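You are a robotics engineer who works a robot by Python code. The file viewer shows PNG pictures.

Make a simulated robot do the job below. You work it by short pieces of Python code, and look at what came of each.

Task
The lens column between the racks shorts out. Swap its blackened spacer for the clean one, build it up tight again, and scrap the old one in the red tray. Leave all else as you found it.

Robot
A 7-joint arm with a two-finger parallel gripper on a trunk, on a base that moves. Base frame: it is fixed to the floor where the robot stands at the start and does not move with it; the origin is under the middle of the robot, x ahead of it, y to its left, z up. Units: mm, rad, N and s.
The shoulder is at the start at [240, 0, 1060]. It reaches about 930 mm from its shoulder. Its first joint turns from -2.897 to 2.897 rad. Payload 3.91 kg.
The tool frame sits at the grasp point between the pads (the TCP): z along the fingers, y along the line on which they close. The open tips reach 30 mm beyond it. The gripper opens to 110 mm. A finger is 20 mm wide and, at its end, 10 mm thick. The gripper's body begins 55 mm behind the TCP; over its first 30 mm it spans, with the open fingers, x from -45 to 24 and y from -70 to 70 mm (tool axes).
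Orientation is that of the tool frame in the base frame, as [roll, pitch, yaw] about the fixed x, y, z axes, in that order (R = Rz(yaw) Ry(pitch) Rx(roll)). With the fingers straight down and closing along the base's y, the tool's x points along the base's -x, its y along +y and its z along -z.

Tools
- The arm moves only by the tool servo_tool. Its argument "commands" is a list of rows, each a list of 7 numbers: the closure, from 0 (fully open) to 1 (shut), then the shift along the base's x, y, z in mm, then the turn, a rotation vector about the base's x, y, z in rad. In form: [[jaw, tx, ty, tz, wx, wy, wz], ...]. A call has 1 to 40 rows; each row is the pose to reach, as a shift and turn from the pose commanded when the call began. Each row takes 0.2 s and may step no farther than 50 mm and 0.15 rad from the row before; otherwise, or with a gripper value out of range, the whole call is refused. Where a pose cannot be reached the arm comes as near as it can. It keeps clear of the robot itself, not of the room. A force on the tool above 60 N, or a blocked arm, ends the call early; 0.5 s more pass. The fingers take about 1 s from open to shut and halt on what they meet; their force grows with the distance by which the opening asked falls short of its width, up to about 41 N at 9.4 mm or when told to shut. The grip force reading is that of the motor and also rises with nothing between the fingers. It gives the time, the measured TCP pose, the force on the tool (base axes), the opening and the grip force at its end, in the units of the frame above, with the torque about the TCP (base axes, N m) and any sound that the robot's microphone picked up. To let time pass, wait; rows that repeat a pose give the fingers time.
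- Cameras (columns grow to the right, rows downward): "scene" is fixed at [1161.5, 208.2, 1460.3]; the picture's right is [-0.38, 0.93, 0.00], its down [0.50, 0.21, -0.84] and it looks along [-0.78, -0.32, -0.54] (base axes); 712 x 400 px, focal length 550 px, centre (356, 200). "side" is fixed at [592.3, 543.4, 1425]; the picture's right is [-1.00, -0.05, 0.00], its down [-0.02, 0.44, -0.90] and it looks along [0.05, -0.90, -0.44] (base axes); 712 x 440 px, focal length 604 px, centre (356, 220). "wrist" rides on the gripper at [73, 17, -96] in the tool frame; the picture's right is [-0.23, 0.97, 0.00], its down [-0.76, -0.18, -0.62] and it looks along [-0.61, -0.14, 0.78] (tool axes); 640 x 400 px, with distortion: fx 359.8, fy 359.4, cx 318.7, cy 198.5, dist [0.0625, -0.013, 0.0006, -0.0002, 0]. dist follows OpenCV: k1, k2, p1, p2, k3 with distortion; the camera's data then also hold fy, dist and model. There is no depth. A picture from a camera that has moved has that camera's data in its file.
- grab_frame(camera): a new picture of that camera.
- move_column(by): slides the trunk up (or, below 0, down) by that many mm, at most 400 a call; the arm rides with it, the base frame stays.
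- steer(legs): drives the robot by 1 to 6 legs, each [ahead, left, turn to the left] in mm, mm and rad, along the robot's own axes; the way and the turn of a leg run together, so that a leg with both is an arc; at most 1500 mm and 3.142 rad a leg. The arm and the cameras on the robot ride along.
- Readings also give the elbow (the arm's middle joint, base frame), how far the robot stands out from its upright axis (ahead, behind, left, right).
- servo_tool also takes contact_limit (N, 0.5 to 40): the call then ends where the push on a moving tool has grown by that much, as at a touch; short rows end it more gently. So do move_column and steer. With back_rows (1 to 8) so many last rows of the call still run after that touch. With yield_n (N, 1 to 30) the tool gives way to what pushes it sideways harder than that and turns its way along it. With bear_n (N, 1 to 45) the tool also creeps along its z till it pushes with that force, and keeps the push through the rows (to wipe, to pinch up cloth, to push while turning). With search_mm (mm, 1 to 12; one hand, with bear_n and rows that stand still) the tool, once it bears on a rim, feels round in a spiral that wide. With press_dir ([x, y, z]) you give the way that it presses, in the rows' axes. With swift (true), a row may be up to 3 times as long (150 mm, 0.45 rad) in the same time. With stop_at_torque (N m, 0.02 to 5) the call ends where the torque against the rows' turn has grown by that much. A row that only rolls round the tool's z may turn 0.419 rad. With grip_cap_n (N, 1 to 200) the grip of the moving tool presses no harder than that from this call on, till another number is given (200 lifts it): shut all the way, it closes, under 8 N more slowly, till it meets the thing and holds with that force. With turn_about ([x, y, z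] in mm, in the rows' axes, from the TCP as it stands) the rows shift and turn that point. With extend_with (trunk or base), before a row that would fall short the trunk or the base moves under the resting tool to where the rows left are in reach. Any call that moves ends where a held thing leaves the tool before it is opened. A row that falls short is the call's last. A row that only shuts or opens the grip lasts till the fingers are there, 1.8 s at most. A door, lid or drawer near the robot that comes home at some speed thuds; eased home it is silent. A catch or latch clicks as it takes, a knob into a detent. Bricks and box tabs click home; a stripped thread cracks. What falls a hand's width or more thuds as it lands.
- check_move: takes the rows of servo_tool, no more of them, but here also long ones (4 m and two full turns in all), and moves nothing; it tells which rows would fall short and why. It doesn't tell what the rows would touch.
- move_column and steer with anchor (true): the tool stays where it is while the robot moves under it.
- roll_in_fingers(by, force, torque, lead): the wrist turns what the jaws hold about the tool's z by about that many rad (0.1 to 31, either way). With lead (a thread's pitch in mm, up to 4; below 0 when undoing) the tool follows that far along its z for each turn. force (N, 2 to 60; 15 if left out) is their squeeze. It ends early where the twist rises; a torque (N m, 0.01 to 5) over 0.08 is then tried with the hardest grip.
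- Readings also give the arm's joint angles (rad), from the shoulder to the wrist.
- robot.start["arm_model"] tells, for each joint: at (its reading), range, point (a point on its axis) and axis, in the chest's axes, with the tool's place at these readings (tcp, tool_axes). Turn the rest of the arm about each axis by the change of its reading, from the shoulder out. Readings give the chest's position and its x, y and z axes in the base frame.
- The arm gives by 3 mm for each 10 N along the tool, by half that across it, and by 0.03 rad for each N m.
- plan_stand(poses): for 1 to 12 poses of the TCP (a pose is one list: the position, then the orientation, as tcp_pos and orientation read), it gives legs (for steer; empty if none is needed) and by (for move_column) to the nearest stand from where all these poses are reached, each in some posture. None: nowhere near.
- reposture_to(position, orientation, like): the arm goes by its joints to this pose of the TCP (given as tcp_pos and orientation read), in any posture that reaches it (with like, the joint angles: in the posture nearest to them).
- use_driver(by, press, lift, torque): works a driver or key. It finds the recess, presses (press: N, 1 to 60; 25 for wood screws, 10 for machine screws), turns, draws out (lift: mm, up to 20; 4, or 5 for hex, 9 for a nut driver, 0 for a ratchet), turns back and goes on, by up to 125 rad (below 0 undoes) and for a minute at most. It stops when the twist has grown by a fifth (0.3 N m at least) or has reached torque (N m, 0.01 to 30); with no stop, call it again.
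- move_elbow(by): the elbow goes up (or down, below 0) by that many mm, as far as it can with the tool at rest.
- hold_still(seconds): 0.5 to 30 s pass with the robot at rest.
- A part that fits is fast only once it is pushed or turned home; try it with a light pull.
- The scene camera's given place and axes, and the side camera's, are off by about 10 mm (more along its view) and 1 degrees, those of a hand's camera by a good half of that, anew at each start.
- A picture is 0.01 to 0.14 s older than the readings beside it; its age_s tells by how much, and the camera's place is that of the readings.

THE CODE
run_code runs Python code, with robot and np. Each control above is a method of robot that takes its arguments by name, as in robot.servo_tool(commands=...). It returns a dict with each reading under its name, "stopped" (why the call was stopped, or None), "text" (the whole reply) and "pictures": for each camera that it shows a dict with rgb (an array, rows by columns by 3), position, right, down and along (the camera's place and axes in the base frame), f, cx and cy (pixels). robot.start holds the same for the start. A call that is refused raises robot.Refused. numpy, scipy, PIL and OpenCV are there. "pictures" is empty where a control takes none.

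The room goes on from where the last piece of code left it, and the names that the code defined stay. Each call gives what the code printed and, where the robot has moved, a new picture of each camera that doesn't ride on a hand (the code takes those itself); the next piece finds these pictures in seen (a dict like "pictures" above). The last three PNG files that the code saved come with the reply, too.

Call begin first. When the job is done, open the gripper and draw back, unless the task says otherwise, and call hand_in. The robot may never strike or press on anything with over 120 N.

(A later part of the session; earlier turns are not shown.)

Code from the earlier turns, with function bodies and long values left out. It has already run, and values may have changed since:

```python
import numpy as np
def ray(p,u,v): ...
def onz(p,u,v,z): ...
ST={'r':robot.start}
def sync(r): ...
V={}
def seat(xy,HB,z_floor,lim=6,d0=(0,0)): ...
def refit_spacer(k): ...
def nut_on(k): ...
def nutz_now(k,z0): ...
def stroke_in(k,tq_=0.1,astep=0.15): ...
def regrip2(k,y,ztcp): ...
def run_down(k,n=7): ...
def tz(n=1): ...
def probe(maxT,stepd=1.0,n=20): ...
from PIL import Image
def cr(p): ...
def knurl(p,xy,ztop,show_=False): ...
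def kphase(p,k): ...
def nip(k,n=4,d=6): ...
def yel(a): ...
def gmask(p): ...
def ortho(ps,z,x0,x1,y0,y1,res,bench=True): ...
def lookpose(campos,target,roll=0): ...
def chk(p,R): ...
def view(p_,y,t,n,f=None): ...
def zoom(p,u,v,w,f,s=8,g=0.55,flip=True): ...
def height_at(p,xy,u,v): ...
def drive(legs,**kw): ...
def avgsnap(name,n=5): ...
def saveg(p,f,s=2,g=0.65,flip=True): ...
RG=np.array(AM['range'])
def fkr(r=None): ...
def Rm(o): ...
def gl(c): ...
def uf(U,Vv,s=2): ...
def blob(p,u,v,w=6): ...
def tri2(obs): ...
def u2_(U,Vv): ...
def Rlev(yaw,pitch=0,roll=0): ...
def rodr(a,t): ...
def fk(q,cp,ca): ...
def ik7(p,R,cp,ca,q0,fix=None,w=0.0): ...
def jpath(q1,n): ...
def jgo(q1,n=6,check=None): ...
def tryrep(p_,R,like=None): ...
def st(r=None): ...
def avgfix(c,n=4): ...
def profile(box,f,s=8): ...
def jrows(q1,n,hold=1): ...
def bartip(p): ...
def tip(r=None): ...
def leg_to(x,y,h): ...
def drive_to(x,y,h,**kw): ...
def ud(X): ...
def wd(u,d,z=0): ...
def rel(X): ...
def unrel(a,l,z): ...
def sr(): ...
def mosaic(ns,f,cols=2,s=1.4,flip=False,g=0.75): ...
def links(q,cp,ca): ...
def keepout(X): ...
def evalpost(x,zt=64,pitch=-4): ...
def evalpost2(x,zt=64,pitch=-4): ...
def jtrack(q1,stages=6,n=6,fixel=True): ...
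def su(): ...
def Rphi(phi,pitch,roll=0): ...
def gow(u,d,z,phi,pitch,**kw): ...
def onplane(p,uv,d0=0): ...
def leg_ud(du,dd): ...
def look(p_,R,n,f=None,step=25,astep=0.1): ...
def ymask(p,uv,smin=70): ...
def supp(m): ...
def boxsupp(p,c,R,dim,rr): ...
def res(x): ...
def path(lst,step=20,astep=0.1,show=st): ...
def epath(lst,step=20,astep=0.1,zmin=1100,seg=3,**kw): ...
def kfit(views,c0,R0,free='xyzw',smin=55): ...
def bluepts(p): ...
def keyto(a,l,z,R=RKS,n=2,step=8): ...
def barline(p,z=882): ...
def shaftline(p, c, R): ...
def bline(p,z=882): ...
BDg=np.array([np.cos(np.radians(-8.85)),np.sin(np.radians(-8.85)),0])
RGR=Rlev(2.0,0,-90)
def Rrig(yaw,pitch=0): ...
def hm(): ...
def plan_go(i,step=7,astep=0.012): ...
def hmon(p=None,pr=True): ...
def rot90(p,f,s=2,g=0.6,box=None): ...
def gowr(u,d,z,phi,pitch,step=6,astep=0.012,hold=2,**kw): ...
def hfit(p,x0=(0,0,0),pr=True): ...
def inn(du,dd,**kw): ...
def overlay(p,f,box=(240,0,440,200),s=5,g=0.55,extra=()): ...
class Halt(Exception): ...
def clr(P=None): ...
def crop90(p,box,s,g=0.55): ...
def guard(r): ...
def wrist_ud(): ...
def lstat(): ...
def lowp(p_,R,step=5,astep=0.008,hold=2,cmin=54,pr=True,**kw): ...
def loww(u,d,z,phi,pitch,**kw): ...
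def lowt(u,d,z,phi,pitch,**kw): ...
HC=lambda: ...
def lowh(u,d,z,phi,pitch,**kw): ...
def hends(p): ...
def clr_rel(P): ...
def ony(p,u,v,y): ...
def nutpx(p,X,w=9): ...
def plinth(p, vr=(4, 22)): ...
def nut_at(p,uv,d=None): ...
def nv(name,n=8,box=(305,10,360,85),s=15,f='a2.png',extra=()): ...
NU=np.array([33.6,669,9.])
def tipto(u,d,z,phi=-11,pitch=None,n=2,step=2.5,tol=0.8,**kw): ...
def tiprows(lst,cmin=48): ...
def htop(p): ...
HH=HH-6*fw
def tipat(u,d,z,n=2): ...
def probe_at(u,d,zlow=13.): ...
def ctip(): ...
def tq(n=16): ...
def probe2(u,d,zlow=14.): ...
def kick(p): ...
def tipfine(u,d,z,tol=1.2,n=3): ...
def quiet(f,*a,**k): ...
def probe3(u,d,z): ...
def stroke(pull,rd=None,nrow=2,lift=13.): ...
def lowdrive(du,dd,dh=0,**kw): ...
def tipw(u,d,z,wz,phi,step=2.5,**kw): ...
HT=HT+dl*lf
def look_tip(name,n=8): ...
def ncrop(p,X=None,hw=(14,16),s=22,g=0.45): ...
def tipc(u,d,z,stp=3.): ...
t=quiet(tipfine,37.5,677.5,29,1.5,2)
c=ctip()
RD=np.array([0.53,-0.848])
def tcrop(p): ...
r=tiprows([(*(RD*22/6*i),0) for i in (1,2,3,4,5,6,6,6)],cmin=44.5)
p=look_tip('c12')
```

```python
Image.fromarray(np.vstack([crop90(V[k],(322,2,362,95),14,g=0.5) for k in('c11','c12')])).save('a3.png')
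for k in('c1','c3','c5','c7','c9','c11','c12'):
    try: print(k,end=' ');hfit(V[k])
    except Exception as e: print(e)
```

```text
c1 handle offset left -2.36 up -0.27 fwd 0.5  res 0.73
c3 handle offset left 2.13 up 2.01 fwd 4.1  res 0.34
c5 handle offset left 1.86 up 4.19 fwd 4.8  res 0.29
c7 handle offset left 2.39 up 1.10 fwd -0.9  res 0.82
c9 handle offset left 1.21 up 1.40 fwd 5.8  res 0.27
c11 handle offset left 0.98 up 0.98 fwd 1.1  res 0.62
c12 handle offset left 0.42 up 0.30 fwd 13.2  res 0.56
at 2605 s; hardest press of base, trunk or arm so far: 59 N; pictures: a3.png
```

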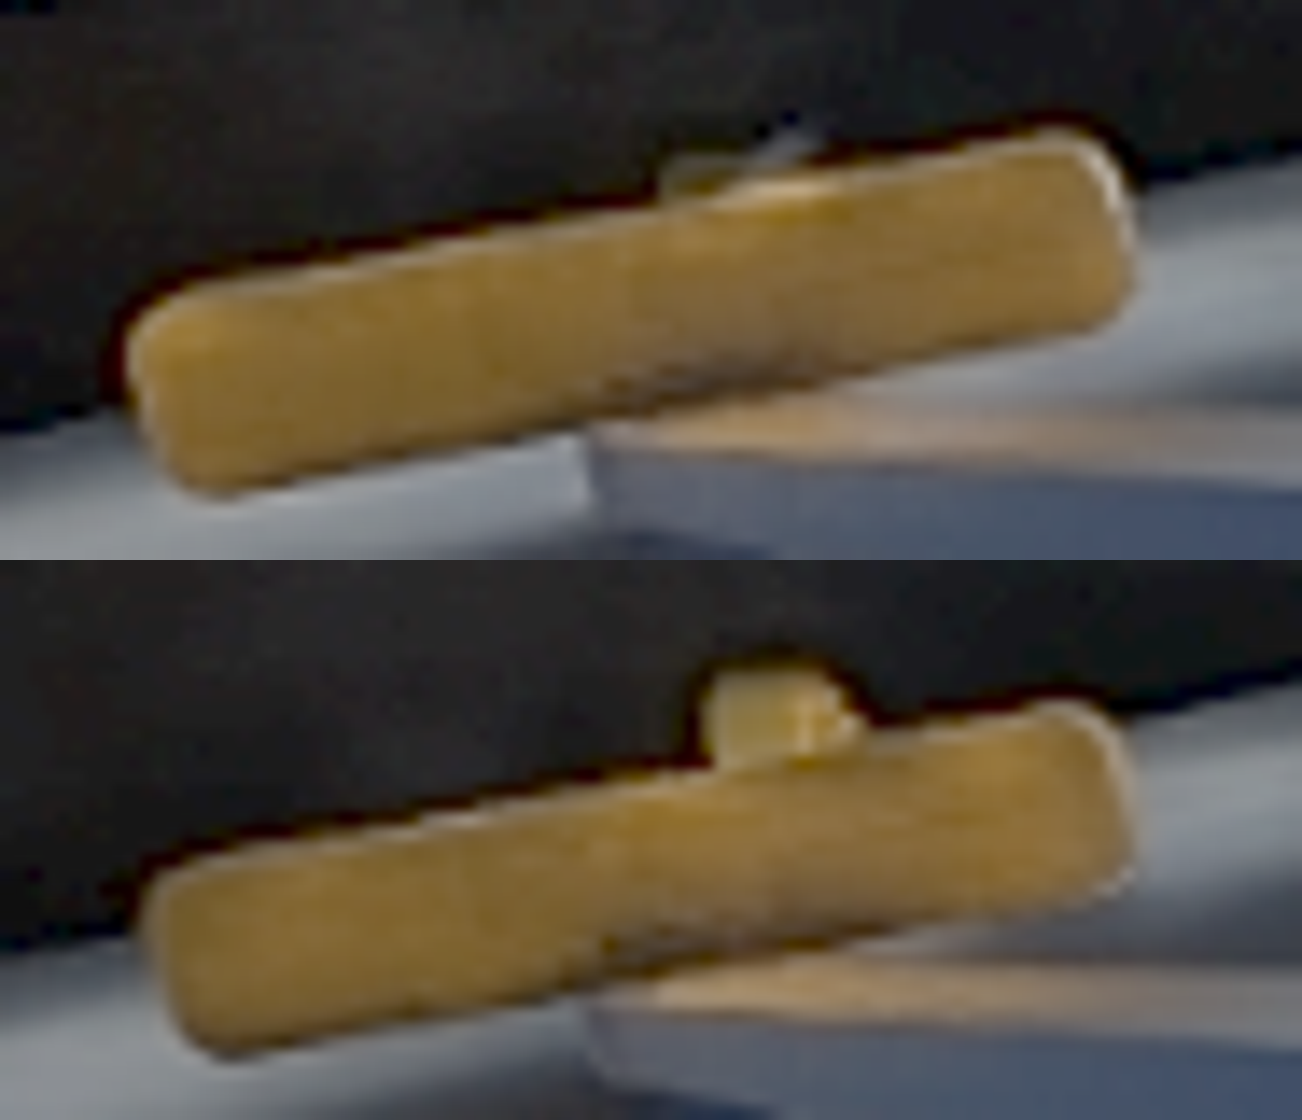

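```python
LD=np.array([-0.93,-0.37])
r=tiprows([(*(LD*2.5*i),-1.5) for i in (1,2,3,4,5,6,6,6)],cmin=44.5)
p=look_tip('c13',6);hfit(p)
r=tiprows([(0,-0.5*i,4.0*i) for i in (1,2,3,4,5,6,6)],cmin=44.5)
p=look_tip('c14',6);hfit(p)
r=ST['r'];off=np.array(r['tcp_pos'])-fkr()[2];q=np.array(r['joint angles'])
for (u,d,z,wz) in [(50,600,20,124),(58,550,20,124),(62,520,20,130),(66,500,10,160),(66,490,-8,160)]:
    pitch=-np.degrees(np.arcsin((wz-(z-8.4))/733));R=Rrig(-96.6-10,pitch);p_=wd(u,d,z)-R.apply(HT)
    q,e,P=ik7(p_-off,R,r['chest position'],r['chest axes'],q,w=5.);print((u,d,z,wz),'wr',ud(p_-R.apply([0,0,205])).round(0),'clr %.0f'%clr(P),round(e,1),q.round(2),ud(P[3]).round(0))
```

```text
q [ 0.15  0.77 -2.2   0.74 -1.38 -0.81 -1.83] h 692.9 clr 49 base [ 380. -637.] el [  90. -262.  421.] wr [135.8 -60.7 124.5] phi -10.02 pitch -10.52 tip [ 37.9 653.3  -0.6]
[]
[11.9  81.48 46.69 69.58] (np.float64(345.66), np.float64(10.65)) nut px [347.   47.3]
handle offset left -0.80 up -0.20 fwd 7.3  res 1.18
q [ 0.18  0.78 -2.22  0.78 -1.39 -0.84 -1.85] h 692.9 clr 50 base [ 380. -637.] el [  83. -267.  421.] wr [133.3 -65.7 123.7] phi -9.98 pitch -8.98 tip [ 35.5 651.5  17.9]
[]
[11.95 81.54 46.75 69.58] (np.float64(345.29), np.float64(10.56)) nut px [334.6  50.2]
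handle offset left 2.23 up 1.45 fwd 10.0  res 0.73
(50, 600, 20, 124) wr [ 148. -117.  124.] clr 46 0.1 [ 0.37  0.78 -2.33  1.02 -1.36 -0.9  -2.01] [  51. -302.  420.]
(58, 550, 20, 124) wr [ 156. -167.  124.] clr 43 0.1 [ 0.51  0.79 -2.46  1.17 -1.36 -0.97 -2.09] [  30. -332.  421.]
(62, 520, 20, 130) wr [ 160. -197.  130.] clr 44 0.0 [ 0.59  0.82 -2.53  1.28 -1.35 -1.01 -2.15] [  17. -349.  425.]
(66, 500, 10, 160) wr [ 163. -209.  160.] clr 54 0.1 [ 0.67  0.88 -2.57  1.44 -1.27 -0.97 -2.25] [  -6. -363.  440.]
(66, 490, -8, 160) wr [ 162. -216.  160.] clr 49 0.0 [ 0.72  0.86 -2.57  1.45 -1.29 -0.92 -2.27] [  -6. -377.  436.]
at 2609 s; hardest press of base, trunk or arm so far: 59 N; pictures: scene, side
```

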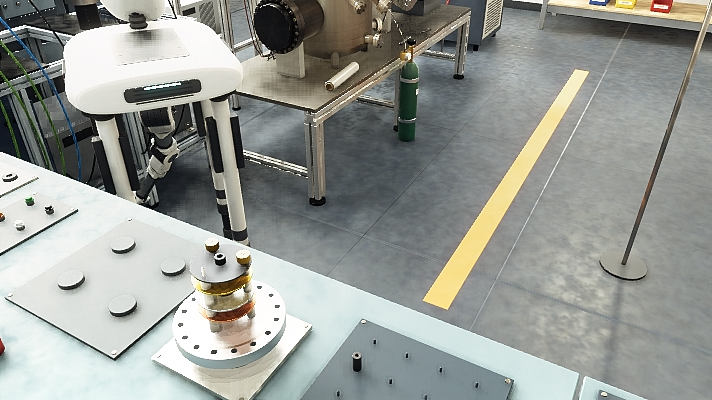

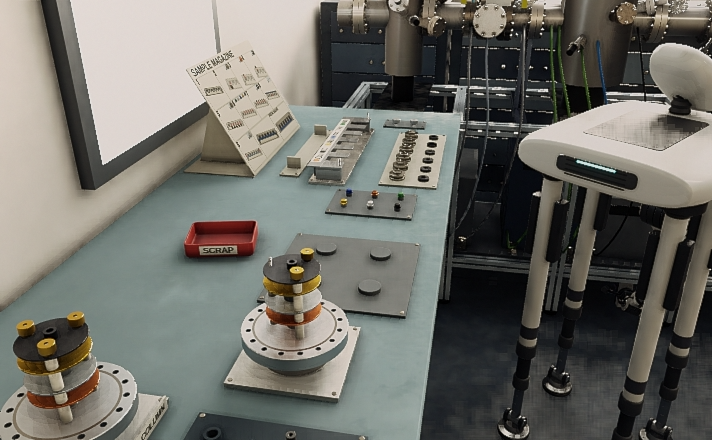

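```python
r=tiprows([(2.5*i,0,3.0*i) for i in (1,2,3,4,4)],cmin=44.5)
print(clr())
if clr()>=49:
    lowdrive(10,-165)
    p=look_tip('c15',6);hfit(p)
    overlay(p,'a1.png',box=(260,0,400,130),s=8,extra=[(wd(*NU),(255,0,0)),(tip(),(0,255,255))])
```

```text
q [ 0.18  0.77 -2.21  0.81 -1.38 -0.86 -1.89] h 692.9 clr 48 base [ 380. -637.] el [  84. -267.  420.] wr [143.6 -65.5 125.1] phi -9.90 pitch -8.10 tip [ 46.4 653.3  30.6]
[]
48.26051771228037
at 2610 s; hardest press of base, trunk or arm so far: 59 N; pictures: scene, side
```

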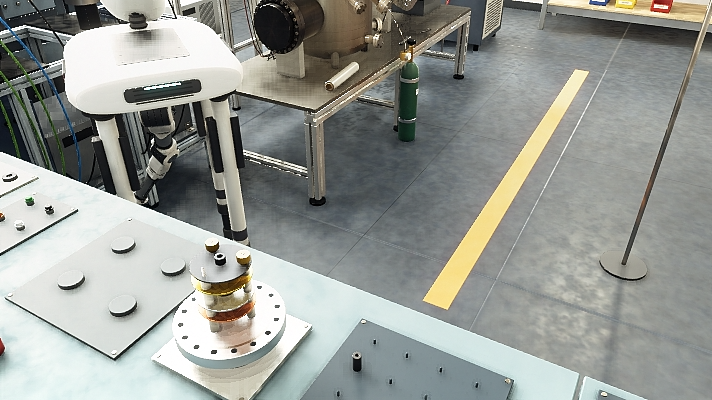

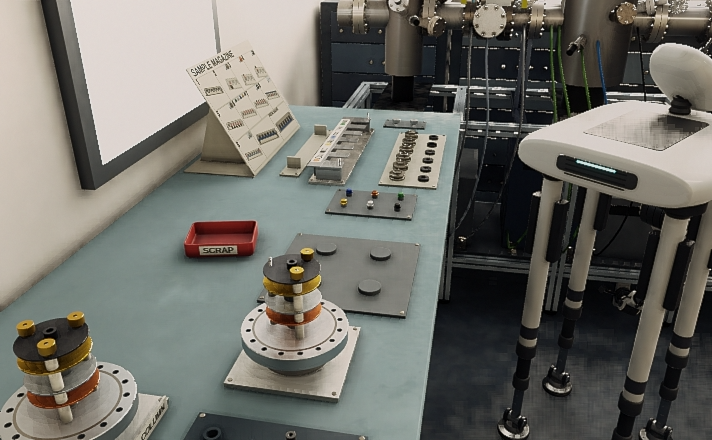

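```python
r=tiprows([(-3*i,0.5*i,0) for i in (1,2,3,4,4)],cmin=44.5)
print(clr())
if clr()>=49:
    lowdrive(18,-165)
    p=look_tip('c15',6);hfit(p)
    overlay(p,'a1.png',box=(260,0,400,130),s=8,extra=[(wd(*NU),(255,0,0)),(tip(),(0,255,255))])
```

```text
q [ 0.18  0.78 -2.22  0.78 -1.4  -0.85 -1.84] h 692.9 clr 50 base [ 380. -637.] el [  83. -266.  421.] wr [131.9 -63.6 124.5] phi -9.90 pitch -8.10 tip [ 34.7 655.3  30. ]
[]
49.59664245326529
after drive clr 54
q [ 0.17  0.77 -2.2   0.78 -1.39 -0.86 -1.86] h 692.8 clr 49 base [ 401. -804.] el [ 105. -433.  419.] wr [ 160.1 -231.9  121.1] phi -9.87 pitch -8.07 tip [ 63.3 487.   26.9]
[11.94 81.92 46.93 69.98] (np.float64(345.22), np.float64(11.04)) nut px [341.1  39. ]
handle offset left 1.52 up 1.69 fwd 5.4  res 0.53
at 2615 s; hardest press of base, trunk or arm so far: 59 N; pictures: scene, side, a1.png
```

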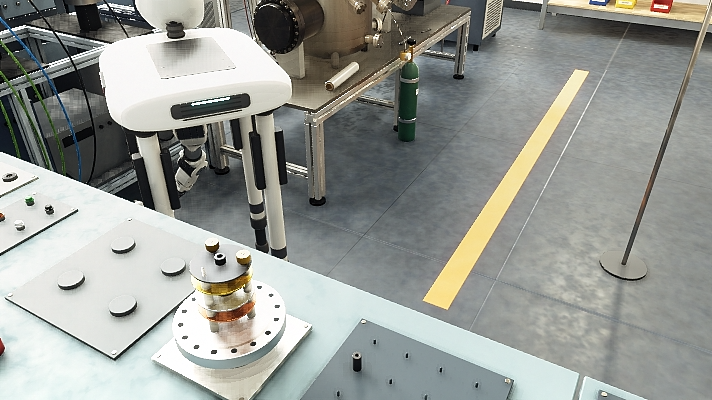

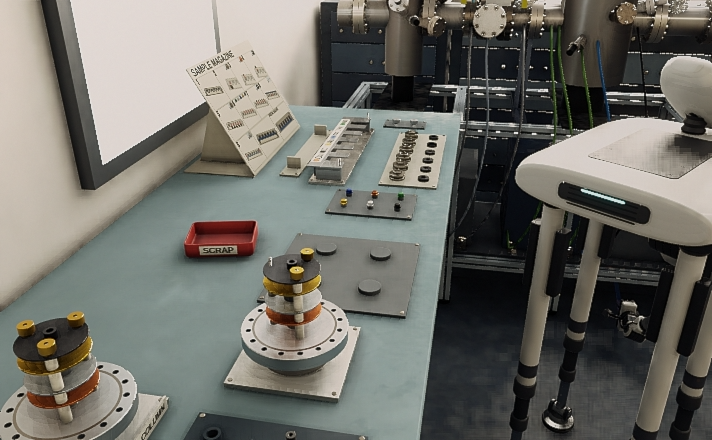

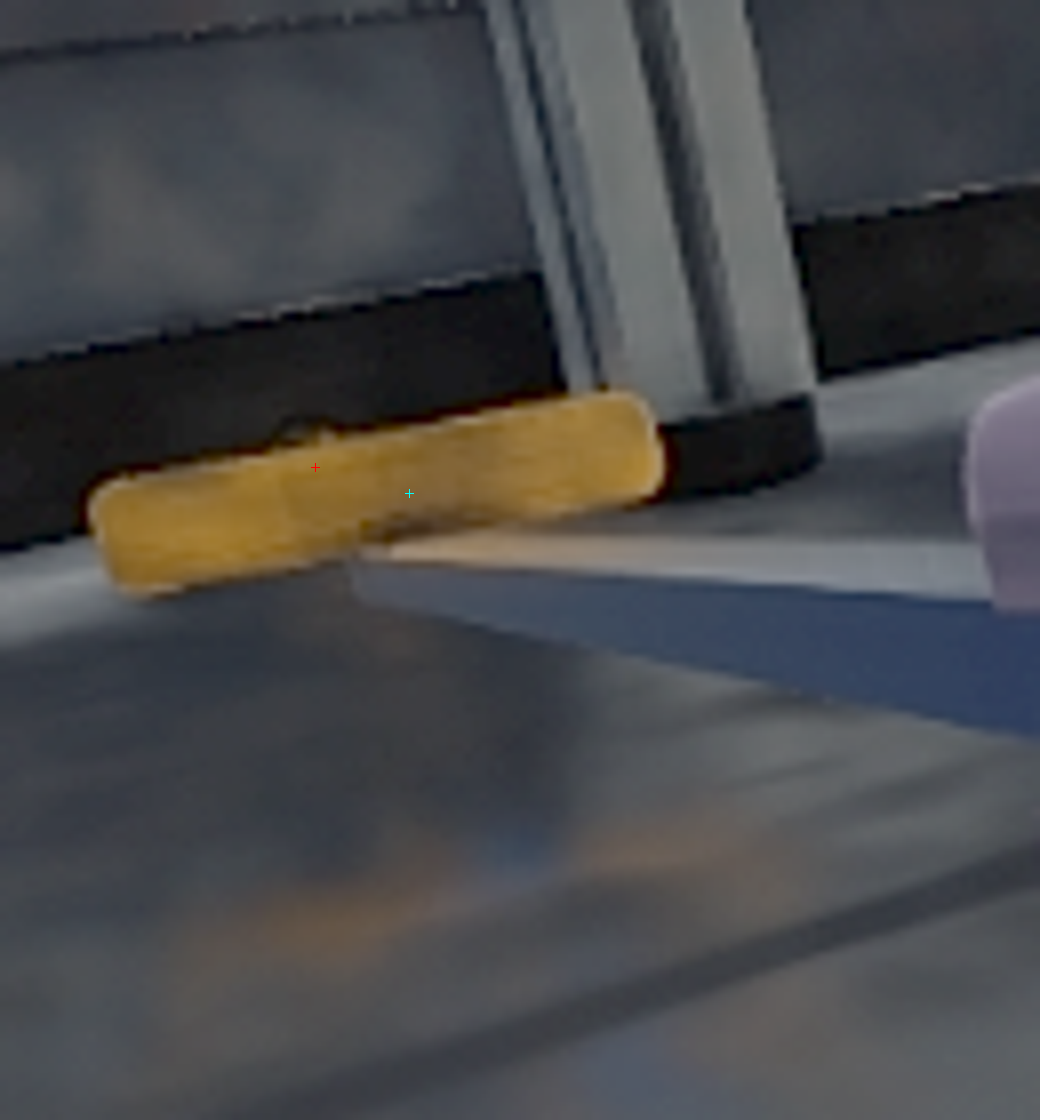

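```python
quiet(tipw,63,484,14,165,-10);p=look_tip('c16',6);hfit(p);lstat()
quiet(tipw,63,486,-6,165,-10);lstat()
p=look_tip('c17',10);hfit(p);print(tq(6))
overlay(p,'a2.png',box=(320,5,365,90),s=14,extra=[(wd(*NU),(255,0,0)),(tip()*[1,1,0]+[0,0,3],(0,255,255))])
```

```text
[12.28 81.96 47.12 69.68] (np.float64(345.84), np.float64(10.21)) nut px [356.1  36.5]
handle offset left 0.77 up 0.82 fwd 9.3  res 0.28
q [ 0.29  0.84 -2.2   1.   -1.28 -0.74 -2.04] h 692.8 clr 64 base [ 401. -804.] el [  68. -441.  438.] wr [ 157.7 -223.6  163.1] phi -9.62 pitch -12.59 tip [ 65.7 486.2  12.1]
q [ 0.27  0.84 -2.19  0.98 -1.26 -0.71 -2.04] h 692.8 clr 64 base [ 401. -804.] el [  72. -437.  437.] wr [ 159.7 -217.8  162. ] phi -9.87 pitch -13.98 tip [ 65.3 487.8  -6.4]
[11.95 81.73 46.84 69.78] (np.float64(345.81), np.float64(10.69)) nut px [366.3  32.7]
handle offset left -0.44 up 1.75 fwd 3.2  res 0.56
(np.float64(0.45288875064321266), np.float64(0.004977658542380022))
at 2624 s; hardest press of base, trunk or arm so far: 59 N; pictures: scene, side, a2.png
```

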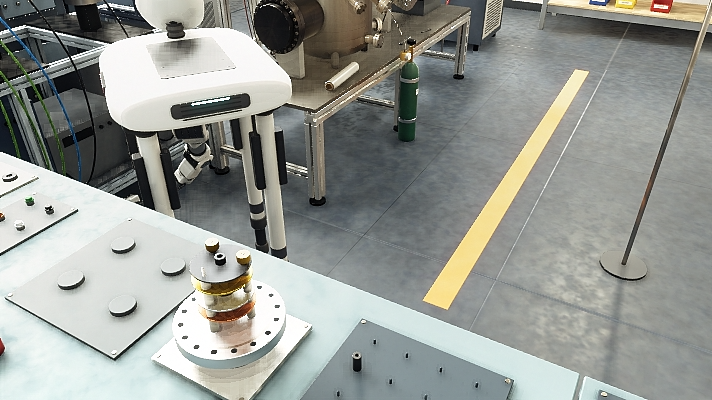

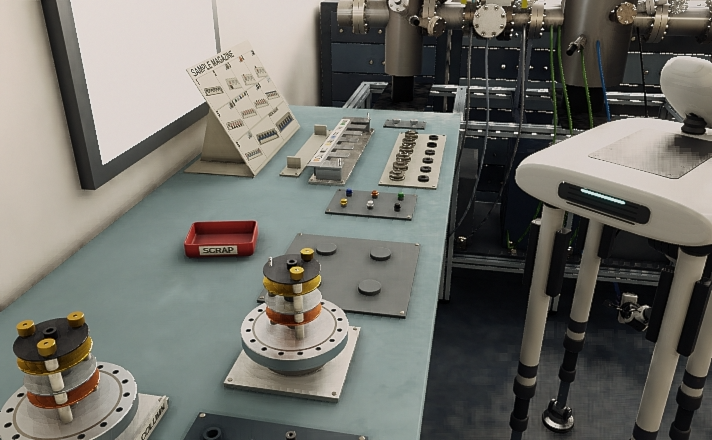

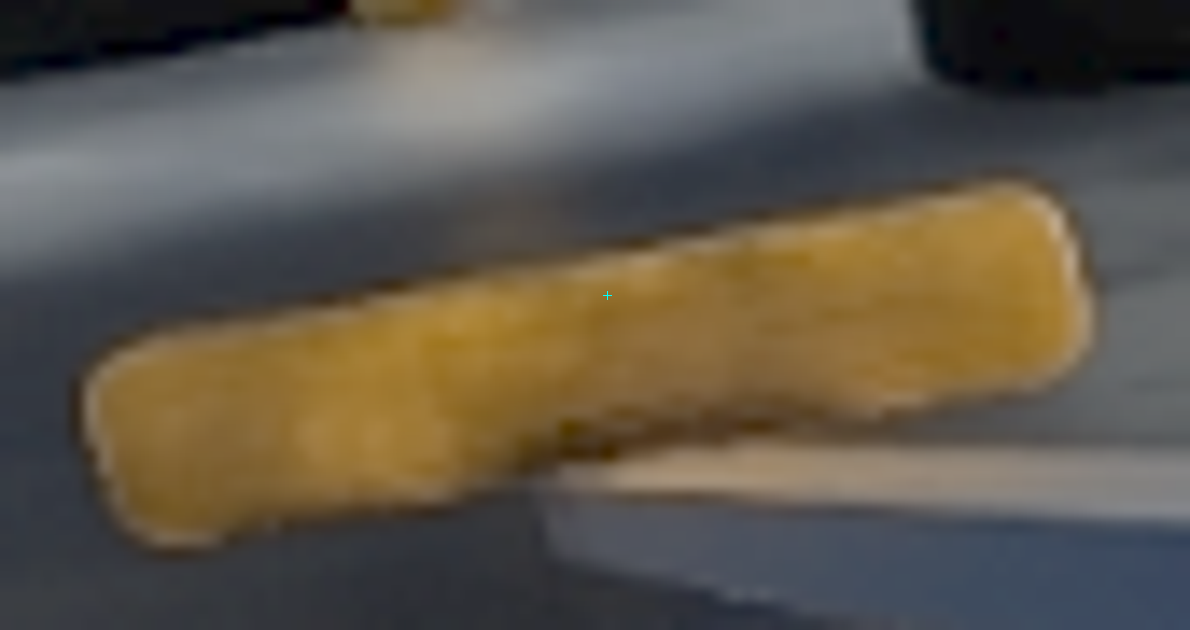

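```python
quiet(tipw,63,488,-13,180,-10);lstat();print(ud(np.array(ST['r']['tcp_pos'])+Rm(ST['r']['orientation']).apply(HH)))
p=look_tip('c18',12);hfit(p);print(tq(6))
overlay(p,'a2.png',box=(320,5,365,90),s=14,extra=[(tip()*[1,1,0]+[0,0,3],(0,255,255))])
Image.fromarray(np.hstack([tcrop(V['c17']),tcrop(p)])).save('a3.png')
```

```text
q [ 0.3   0.87 -2.18  1.03 -1.2  -0.66 -2.11] h 692.8 clr 69 base [ 401. -804.] el [  62. -437.  444.] wr [ 157.3 -210.9  178.9] phi -9.89 pitch -15.98 tip [ 63.8 488.4 -14.3]
[101.65358849 357.82468307  25.82566515]
[11.7  81.38 46.54 69.68] (np.float64(346.27), np.float64(10.66)) nut px [373.4  30.6]
handle offset left 0.43 up 1.47 fwd 2.1  res 0.58
(np.float64(0.4621344514803632), np.float64(0.007908828061138606))
at 2630 s; hardest press of base, trunk or arm so far: 59 N; pictures: scene, side, a2.png, a3.png
```

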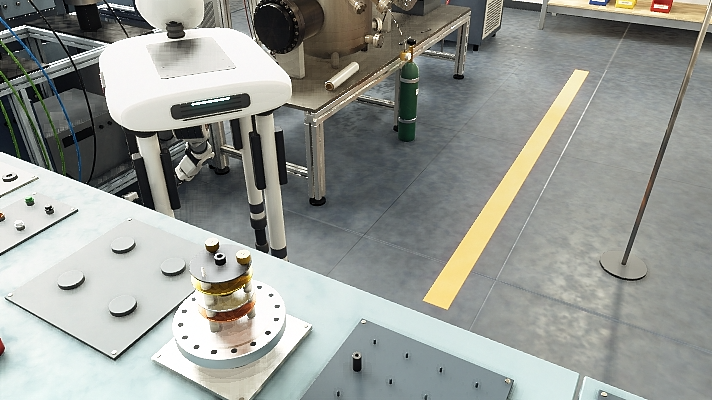

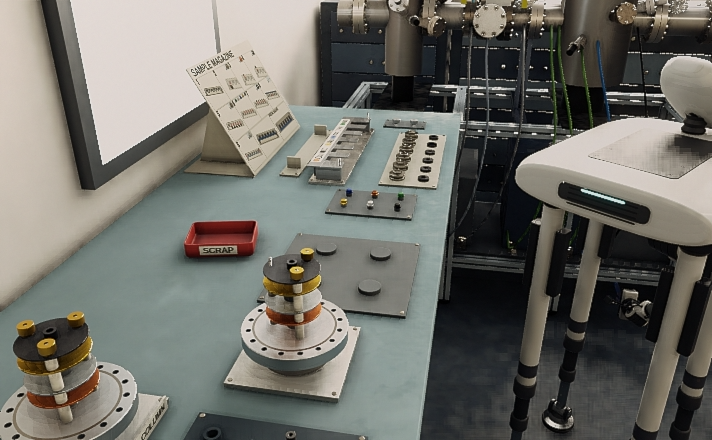

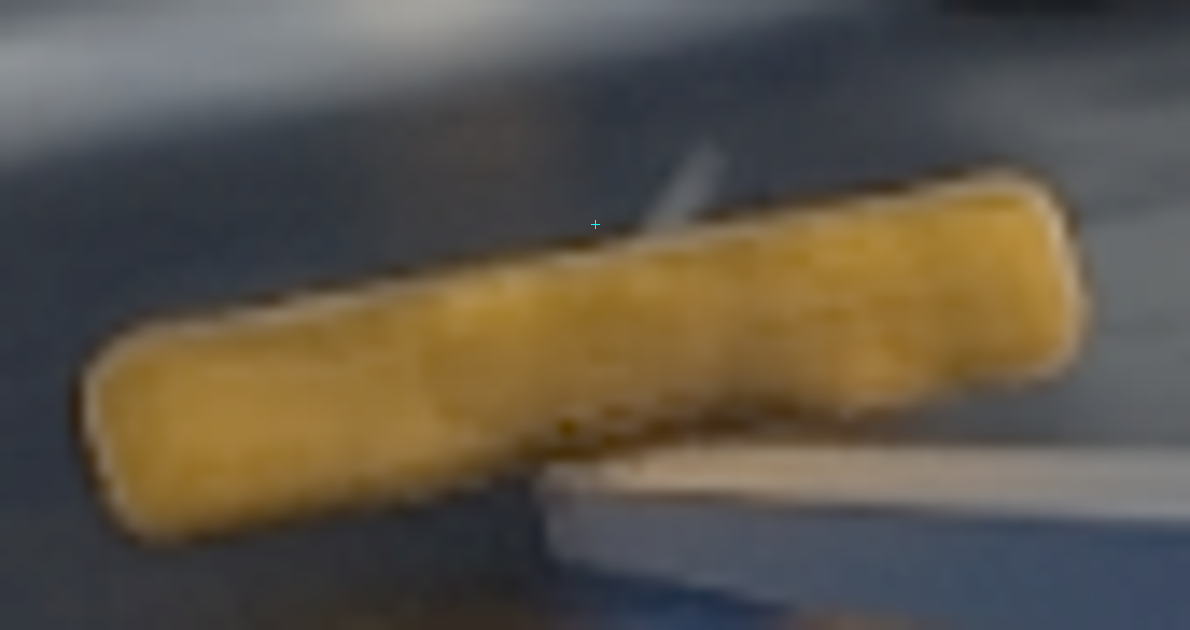

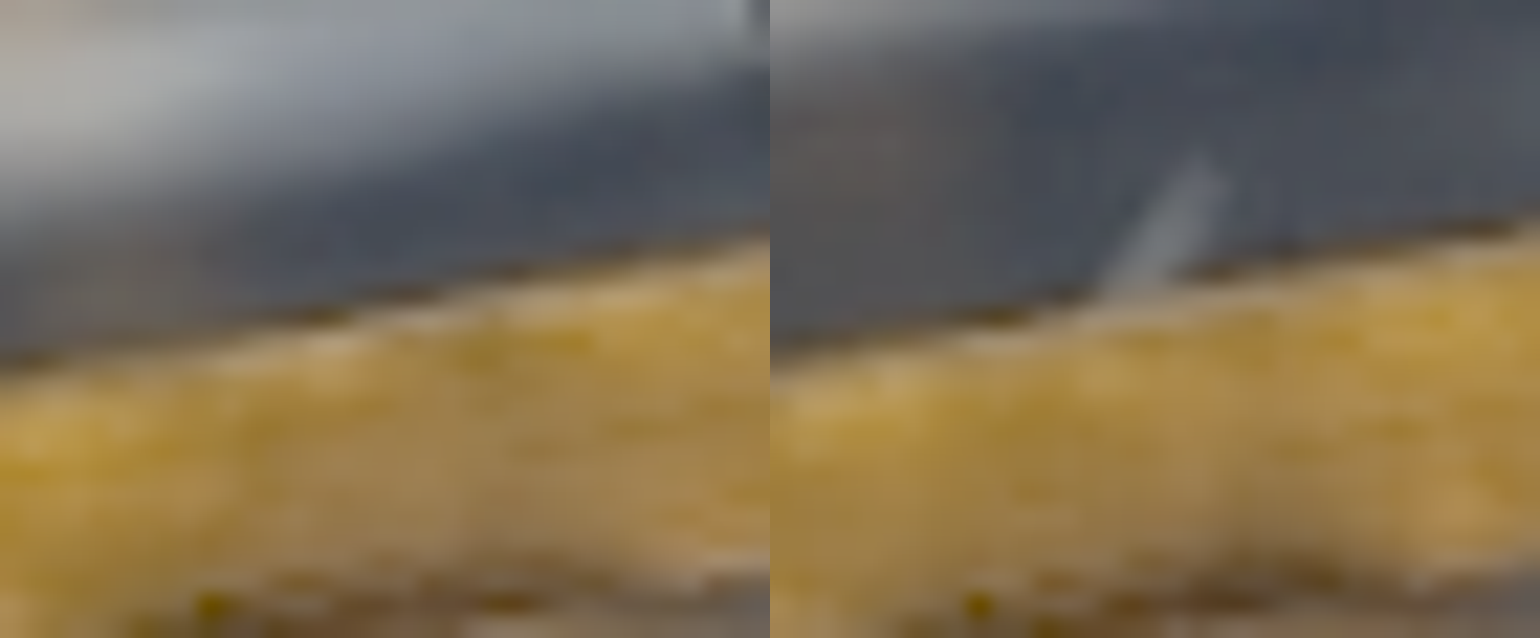

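```python
p=V['c18'];r=ST['r']
X=onz(p,353.0,55.0,4.5);print('tip by floor',ud(X).round(1),'model',ud(tip()).round(1))
def tip_on_ray(p,uv,dist):
    """point of the pixel's ray that lies dist (level) from the handle centre"""
    o,dr=ray(p,*uv);H=p['tcp']+Rm(p['ori']).apply(HH);s=np.arange(450,800,0.1);X=o+s[:,None]*dr;i=np.argmin(np.abs(np.linalg.norm((X-H)[:,:2],axis=1)-dist)+1e3*(s<np.linalg.norm(H-o)));return X[i]
TW=tip_on_ray(p,(353.0,55.0),146);print('tip by length',ud(TW).round(1))
Image.fromarray(np.hstack([ncrop(V['c10'],s=16,hw=(15,16)),ncrop(V['c17'],s=16,hw=(15,16)),ncrop(V['c18'],s=16,hw=(15,16))])).save('a3.png')
quiet(tipw,63,488.5,2,165,-10);lstat();r1=ST['r']
quiet(tipw,63,488.5,22,160,-10);lstat();p=look_tip('c19',6)
```

```text
tip by floor [ 46.8 499.6   4.5] model [ 63.8 488.3 -14.5]
tip by length [ 48.6 493.9   6.1]
q [ 0.27  0.84 -2.19  0.98 -1.26 -0.71 -2.04] h 692.8 clr 64 base [ 401. -804.] el [  71. -437.  438.] wr [ 159.2 -217.2  163.8] phi -9.84 pitch -13.88 tip [ 65.  488.7  -3.4]
q [ 0.27  0.83 -2.19  0.97 -1.29 -0.75 -2.03] h 692.8 clr 62 base [ 401. -804.] el [  73. -439.  435.] wr [ 160.7 -222.   157.8] phi -10.13 pitch -11.65 tip [ 62.1 489.3  18.4]
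[12.11 80.41 46.26 68.3 ] (np.float64(346.25), np.float64(11.25)) nut px [351.9  35.1]
at 2635 s; hardest press of base, trunk or arm so far: 59 N; pictures: scene, side, a3.png
```

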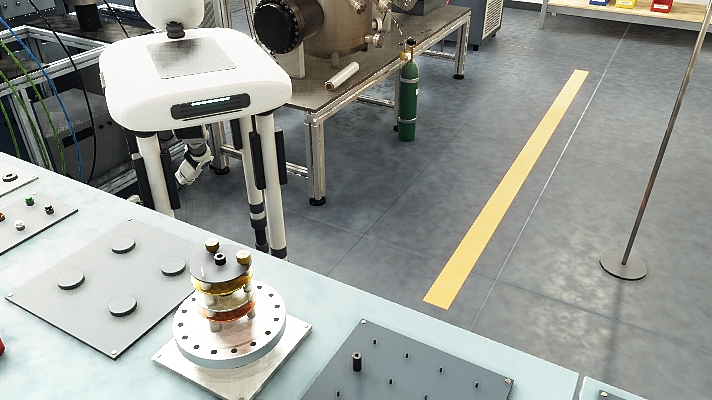

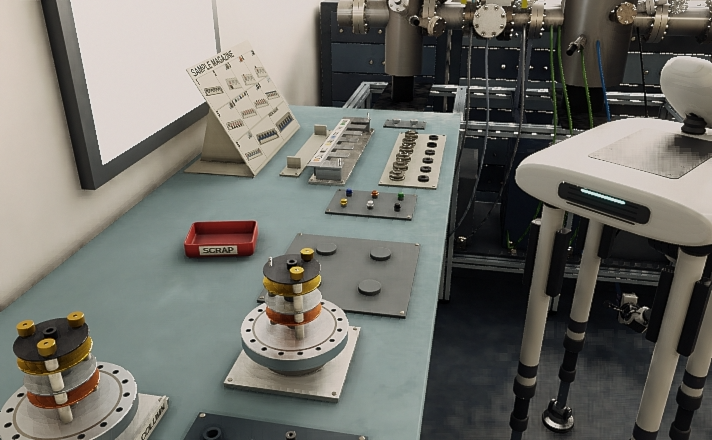

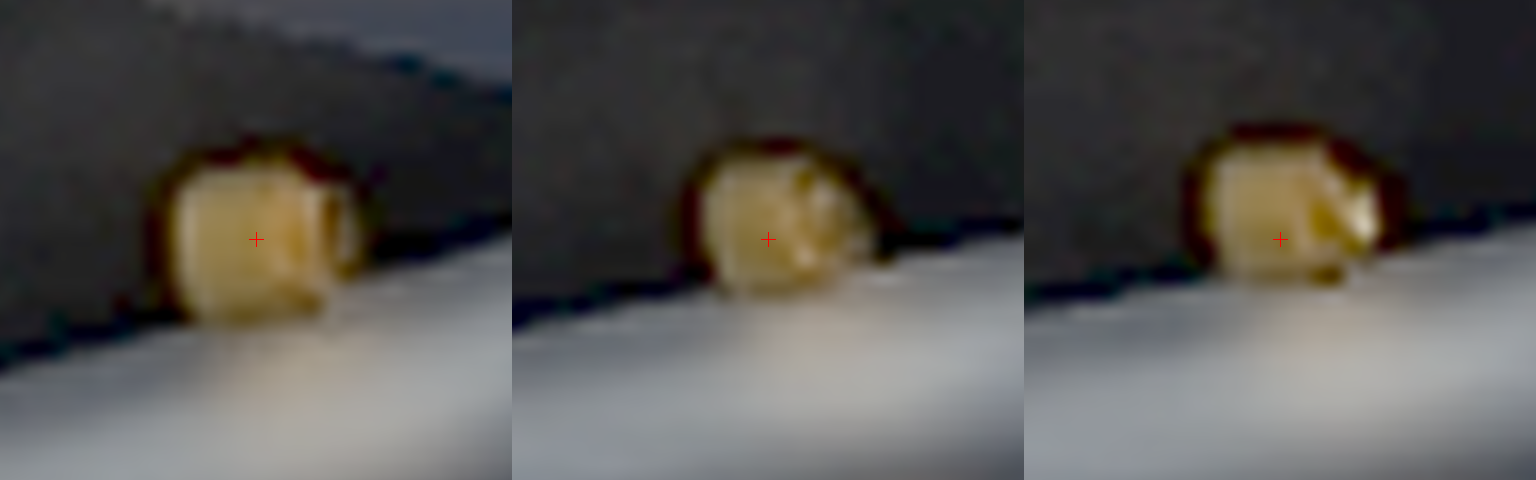

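```python
p=look_tip('c19',12);hfit(p);print(tq(12))
Image.fromarray(np.vstack([crop90(V[k],(324,2,358,95),14,g=0.5) for k in('c16','c19')])).save('a3.png')
```

```text
[12.19 80.49 46.34 68.3 ] (np.float64(346.24), np.float64(11.25)) nut px [351.9  35.1]
handle offset left 0.26 up 0.27 fwd 19.6  res 0.49
(np.float64(0.4796494575342581), np.float64(0.004352743085252173))
at 2641 s; hardest press of base, trunk or arm so far: 59 N; pictures: scene, side, a3.png
```

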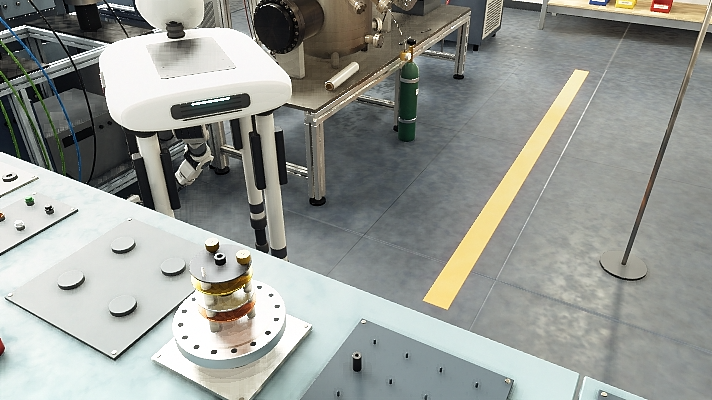

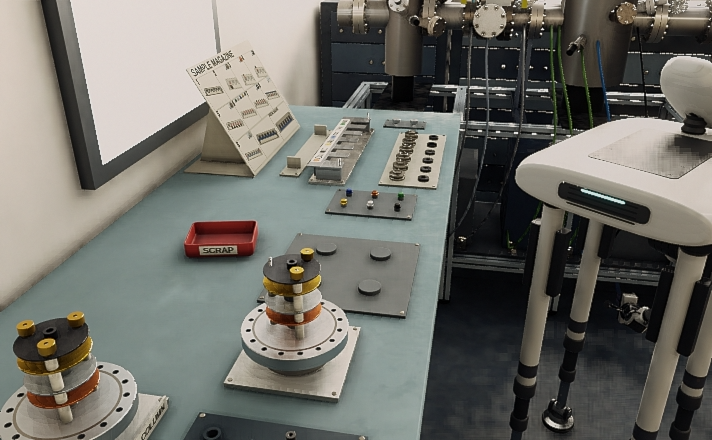

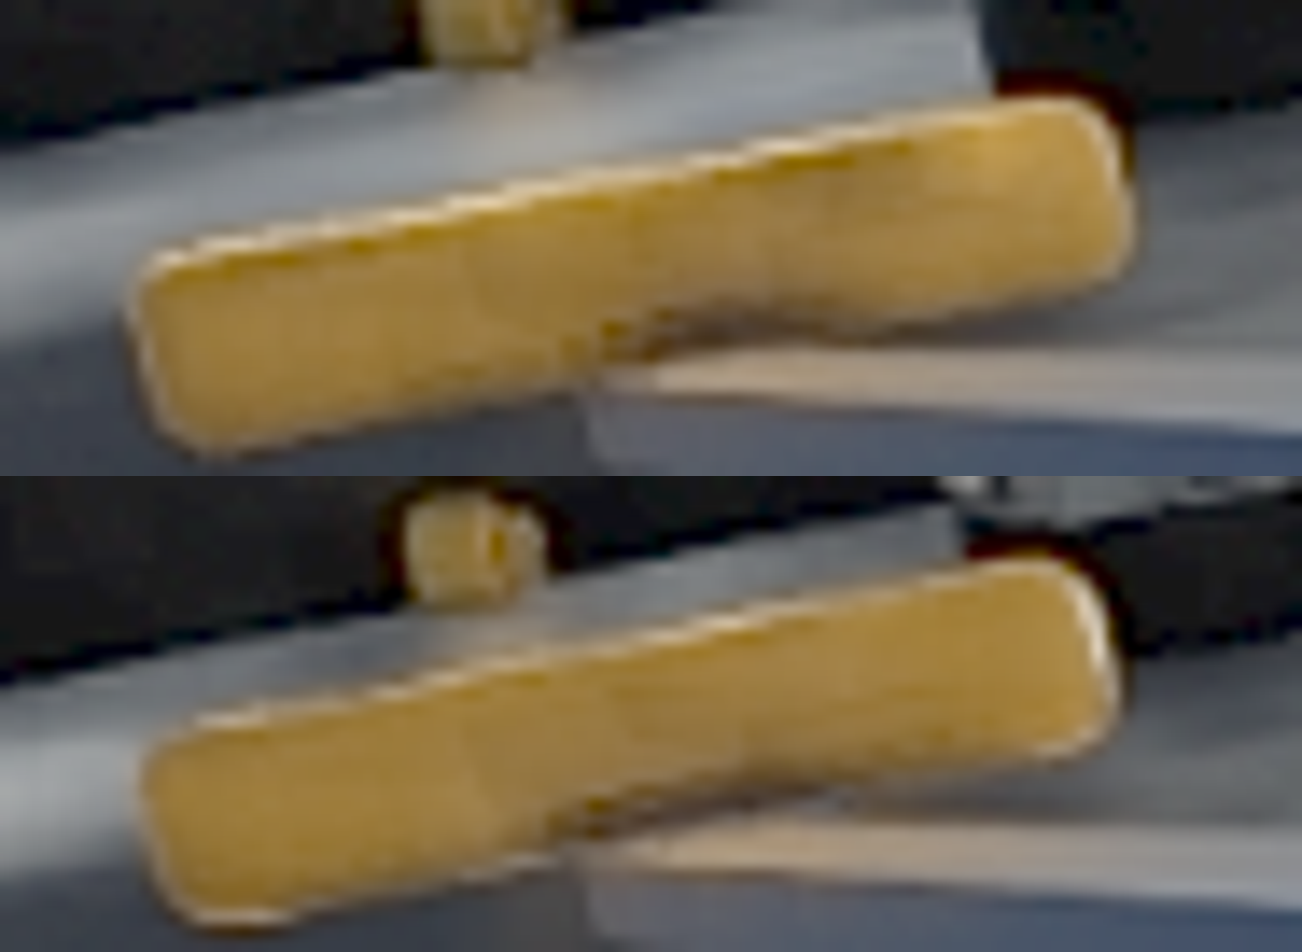

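```python
bT=RGR.inv().apply(BDg);uT=RGR.inv().apply([0,0,1.]);uT=uT-bT*(uT@bT);uT/=np.linalg.norm(uT);nT=np.cross(uT,bT)
print(bT,uT,nT,'old HT-HH in bar axes',[(HT-HH)@x for x in(bT,nT,uT)],'HH',[HH@x for x in (bT,nT,uT)])
HT_old=HT.copy()
quiet(tipw,62,489.3,45,150,-10);quiet(tipw,62,491,70,135,-10);lstat();p=look_tip('c20',8);hfit(p)
r=ST['r'];off=np.array(r['tcp_pos'])-fkr()[2];q=np.array(r['joint angles']);w=wrist_ud()
for phi in(-10,-4,2,8,12):
    R=Rrig(-96.6+phi,-7);p_=wd(w[0]-8,w[1]-5,124)+R.apply([0,0,205])
    q,e,P=ik7(p_-off,R,r['chest position'],r['chest axes'],q,w=5.);print(phi,'clr %.0f'%clr(P),round(e,1),q.round(2),ud(P[3]).round(0),ud(p_+R.apply(HT)).round(0))
print(RG.round(2))
```

```text
[-0.18823845  0.          0.98212336] [0. 1. 0.] [ 0.98212336 -0.          0.18823845] old HT-HH in bar axes [np.float64(141.00000000000006), np.float64(-14.884619244674592), np.float64(-1.4999999999999993)] HH [np.float64(388.6044835392104), np.float64(4.2032841670705245), np.float64(9.900000000000091)]
q [ 0.22  0.79 -2.2   0.85 -1.4  -0.88 -1.92] h 692.8 clr 53 base [ 401. -804.] el [  93. -437.  424.] wr [ 160.1 -229.5  134.8] phi -9.87 pitch -5.83 tip [ 62.7 492.5  68.9]
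[-3.62 50.81 23.59 54.43] (np.float64(338.55), np.float64(10.78)) nut px [318.7  42.5]
handle offset left -188.53 up -177.04 fwd 2560.9  res 1.44
-10 clr 50 0.0 [ 0.2   0.77 -2.21  0.79 -1.41 -0.87 -1.86] [  99. -436.  420.] [ 53. 486.  43.]
-4 clr 54 0.0 [ 0.17  0.79 -2.26  0.79 -1.47 -0.87 -1.78] [ 100. -430.  424.] [129. 492.  43.]
2 clr 58 0.0 [ 0.14  0.82 -2.32  0.79 -1.54 -0.88 -1.7 ] [ 100. -423.  429.] [205. 491.  43.]
8 clr 61 0.0 [ 0.11  0.84 -2.37  0.79 -1.6  -0.9  -1.63] [ 102. -416.  433.] [281. 481.  43.]
12 clr 64 0.0 [ 0.1   0.85 -2.4   0.79 -1.64 -0.91 -1.59] [ 103. -411.  436.] [330. 470.  43.]
[[-2.86  2.86]
 [-1.15  2.16]
 [-2.57  2.57]
 [ 0.03  2.57]
 [-2.86  2.86]
 [-2.01  2.01]
 [-3.    3.  ]]
at 2647 s; hardest press of base, trunk or arm so far: 59 N; pictures: scene, side
```

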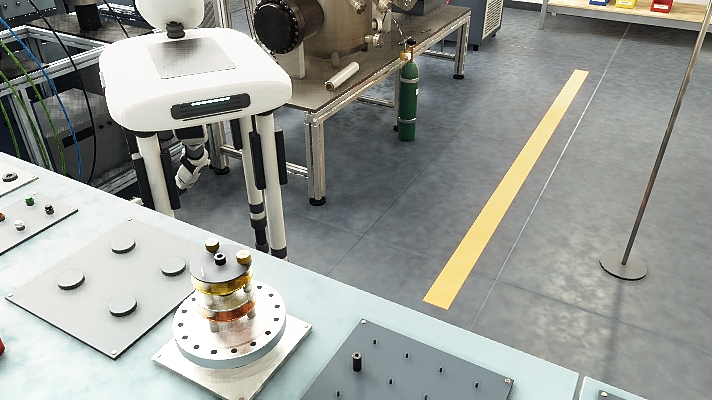

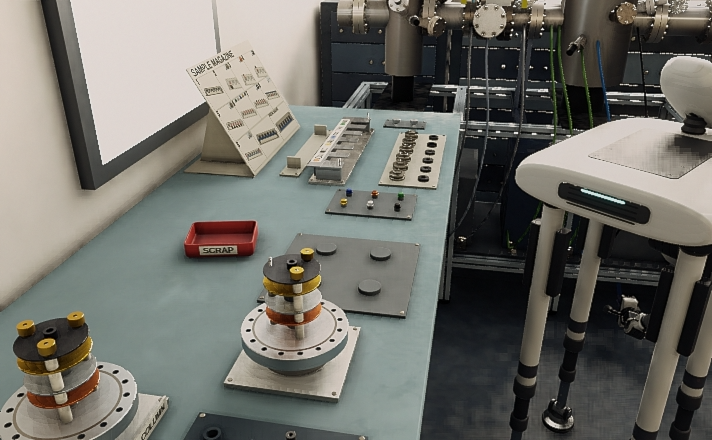

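```python
p=V['c20'];rot90(p,'a1.png',s=2);overlay(p,'a2.png',box=(240,0,400,150),s=8);print(tq(8))
```

```text
(np.float64(0.26161752531153804), np.float64(0.006357025612386141))
at 2651 s; hardest press of base, trunk or arm so far: 59 N; pictures: scene, side, a1.png, a2.png
```

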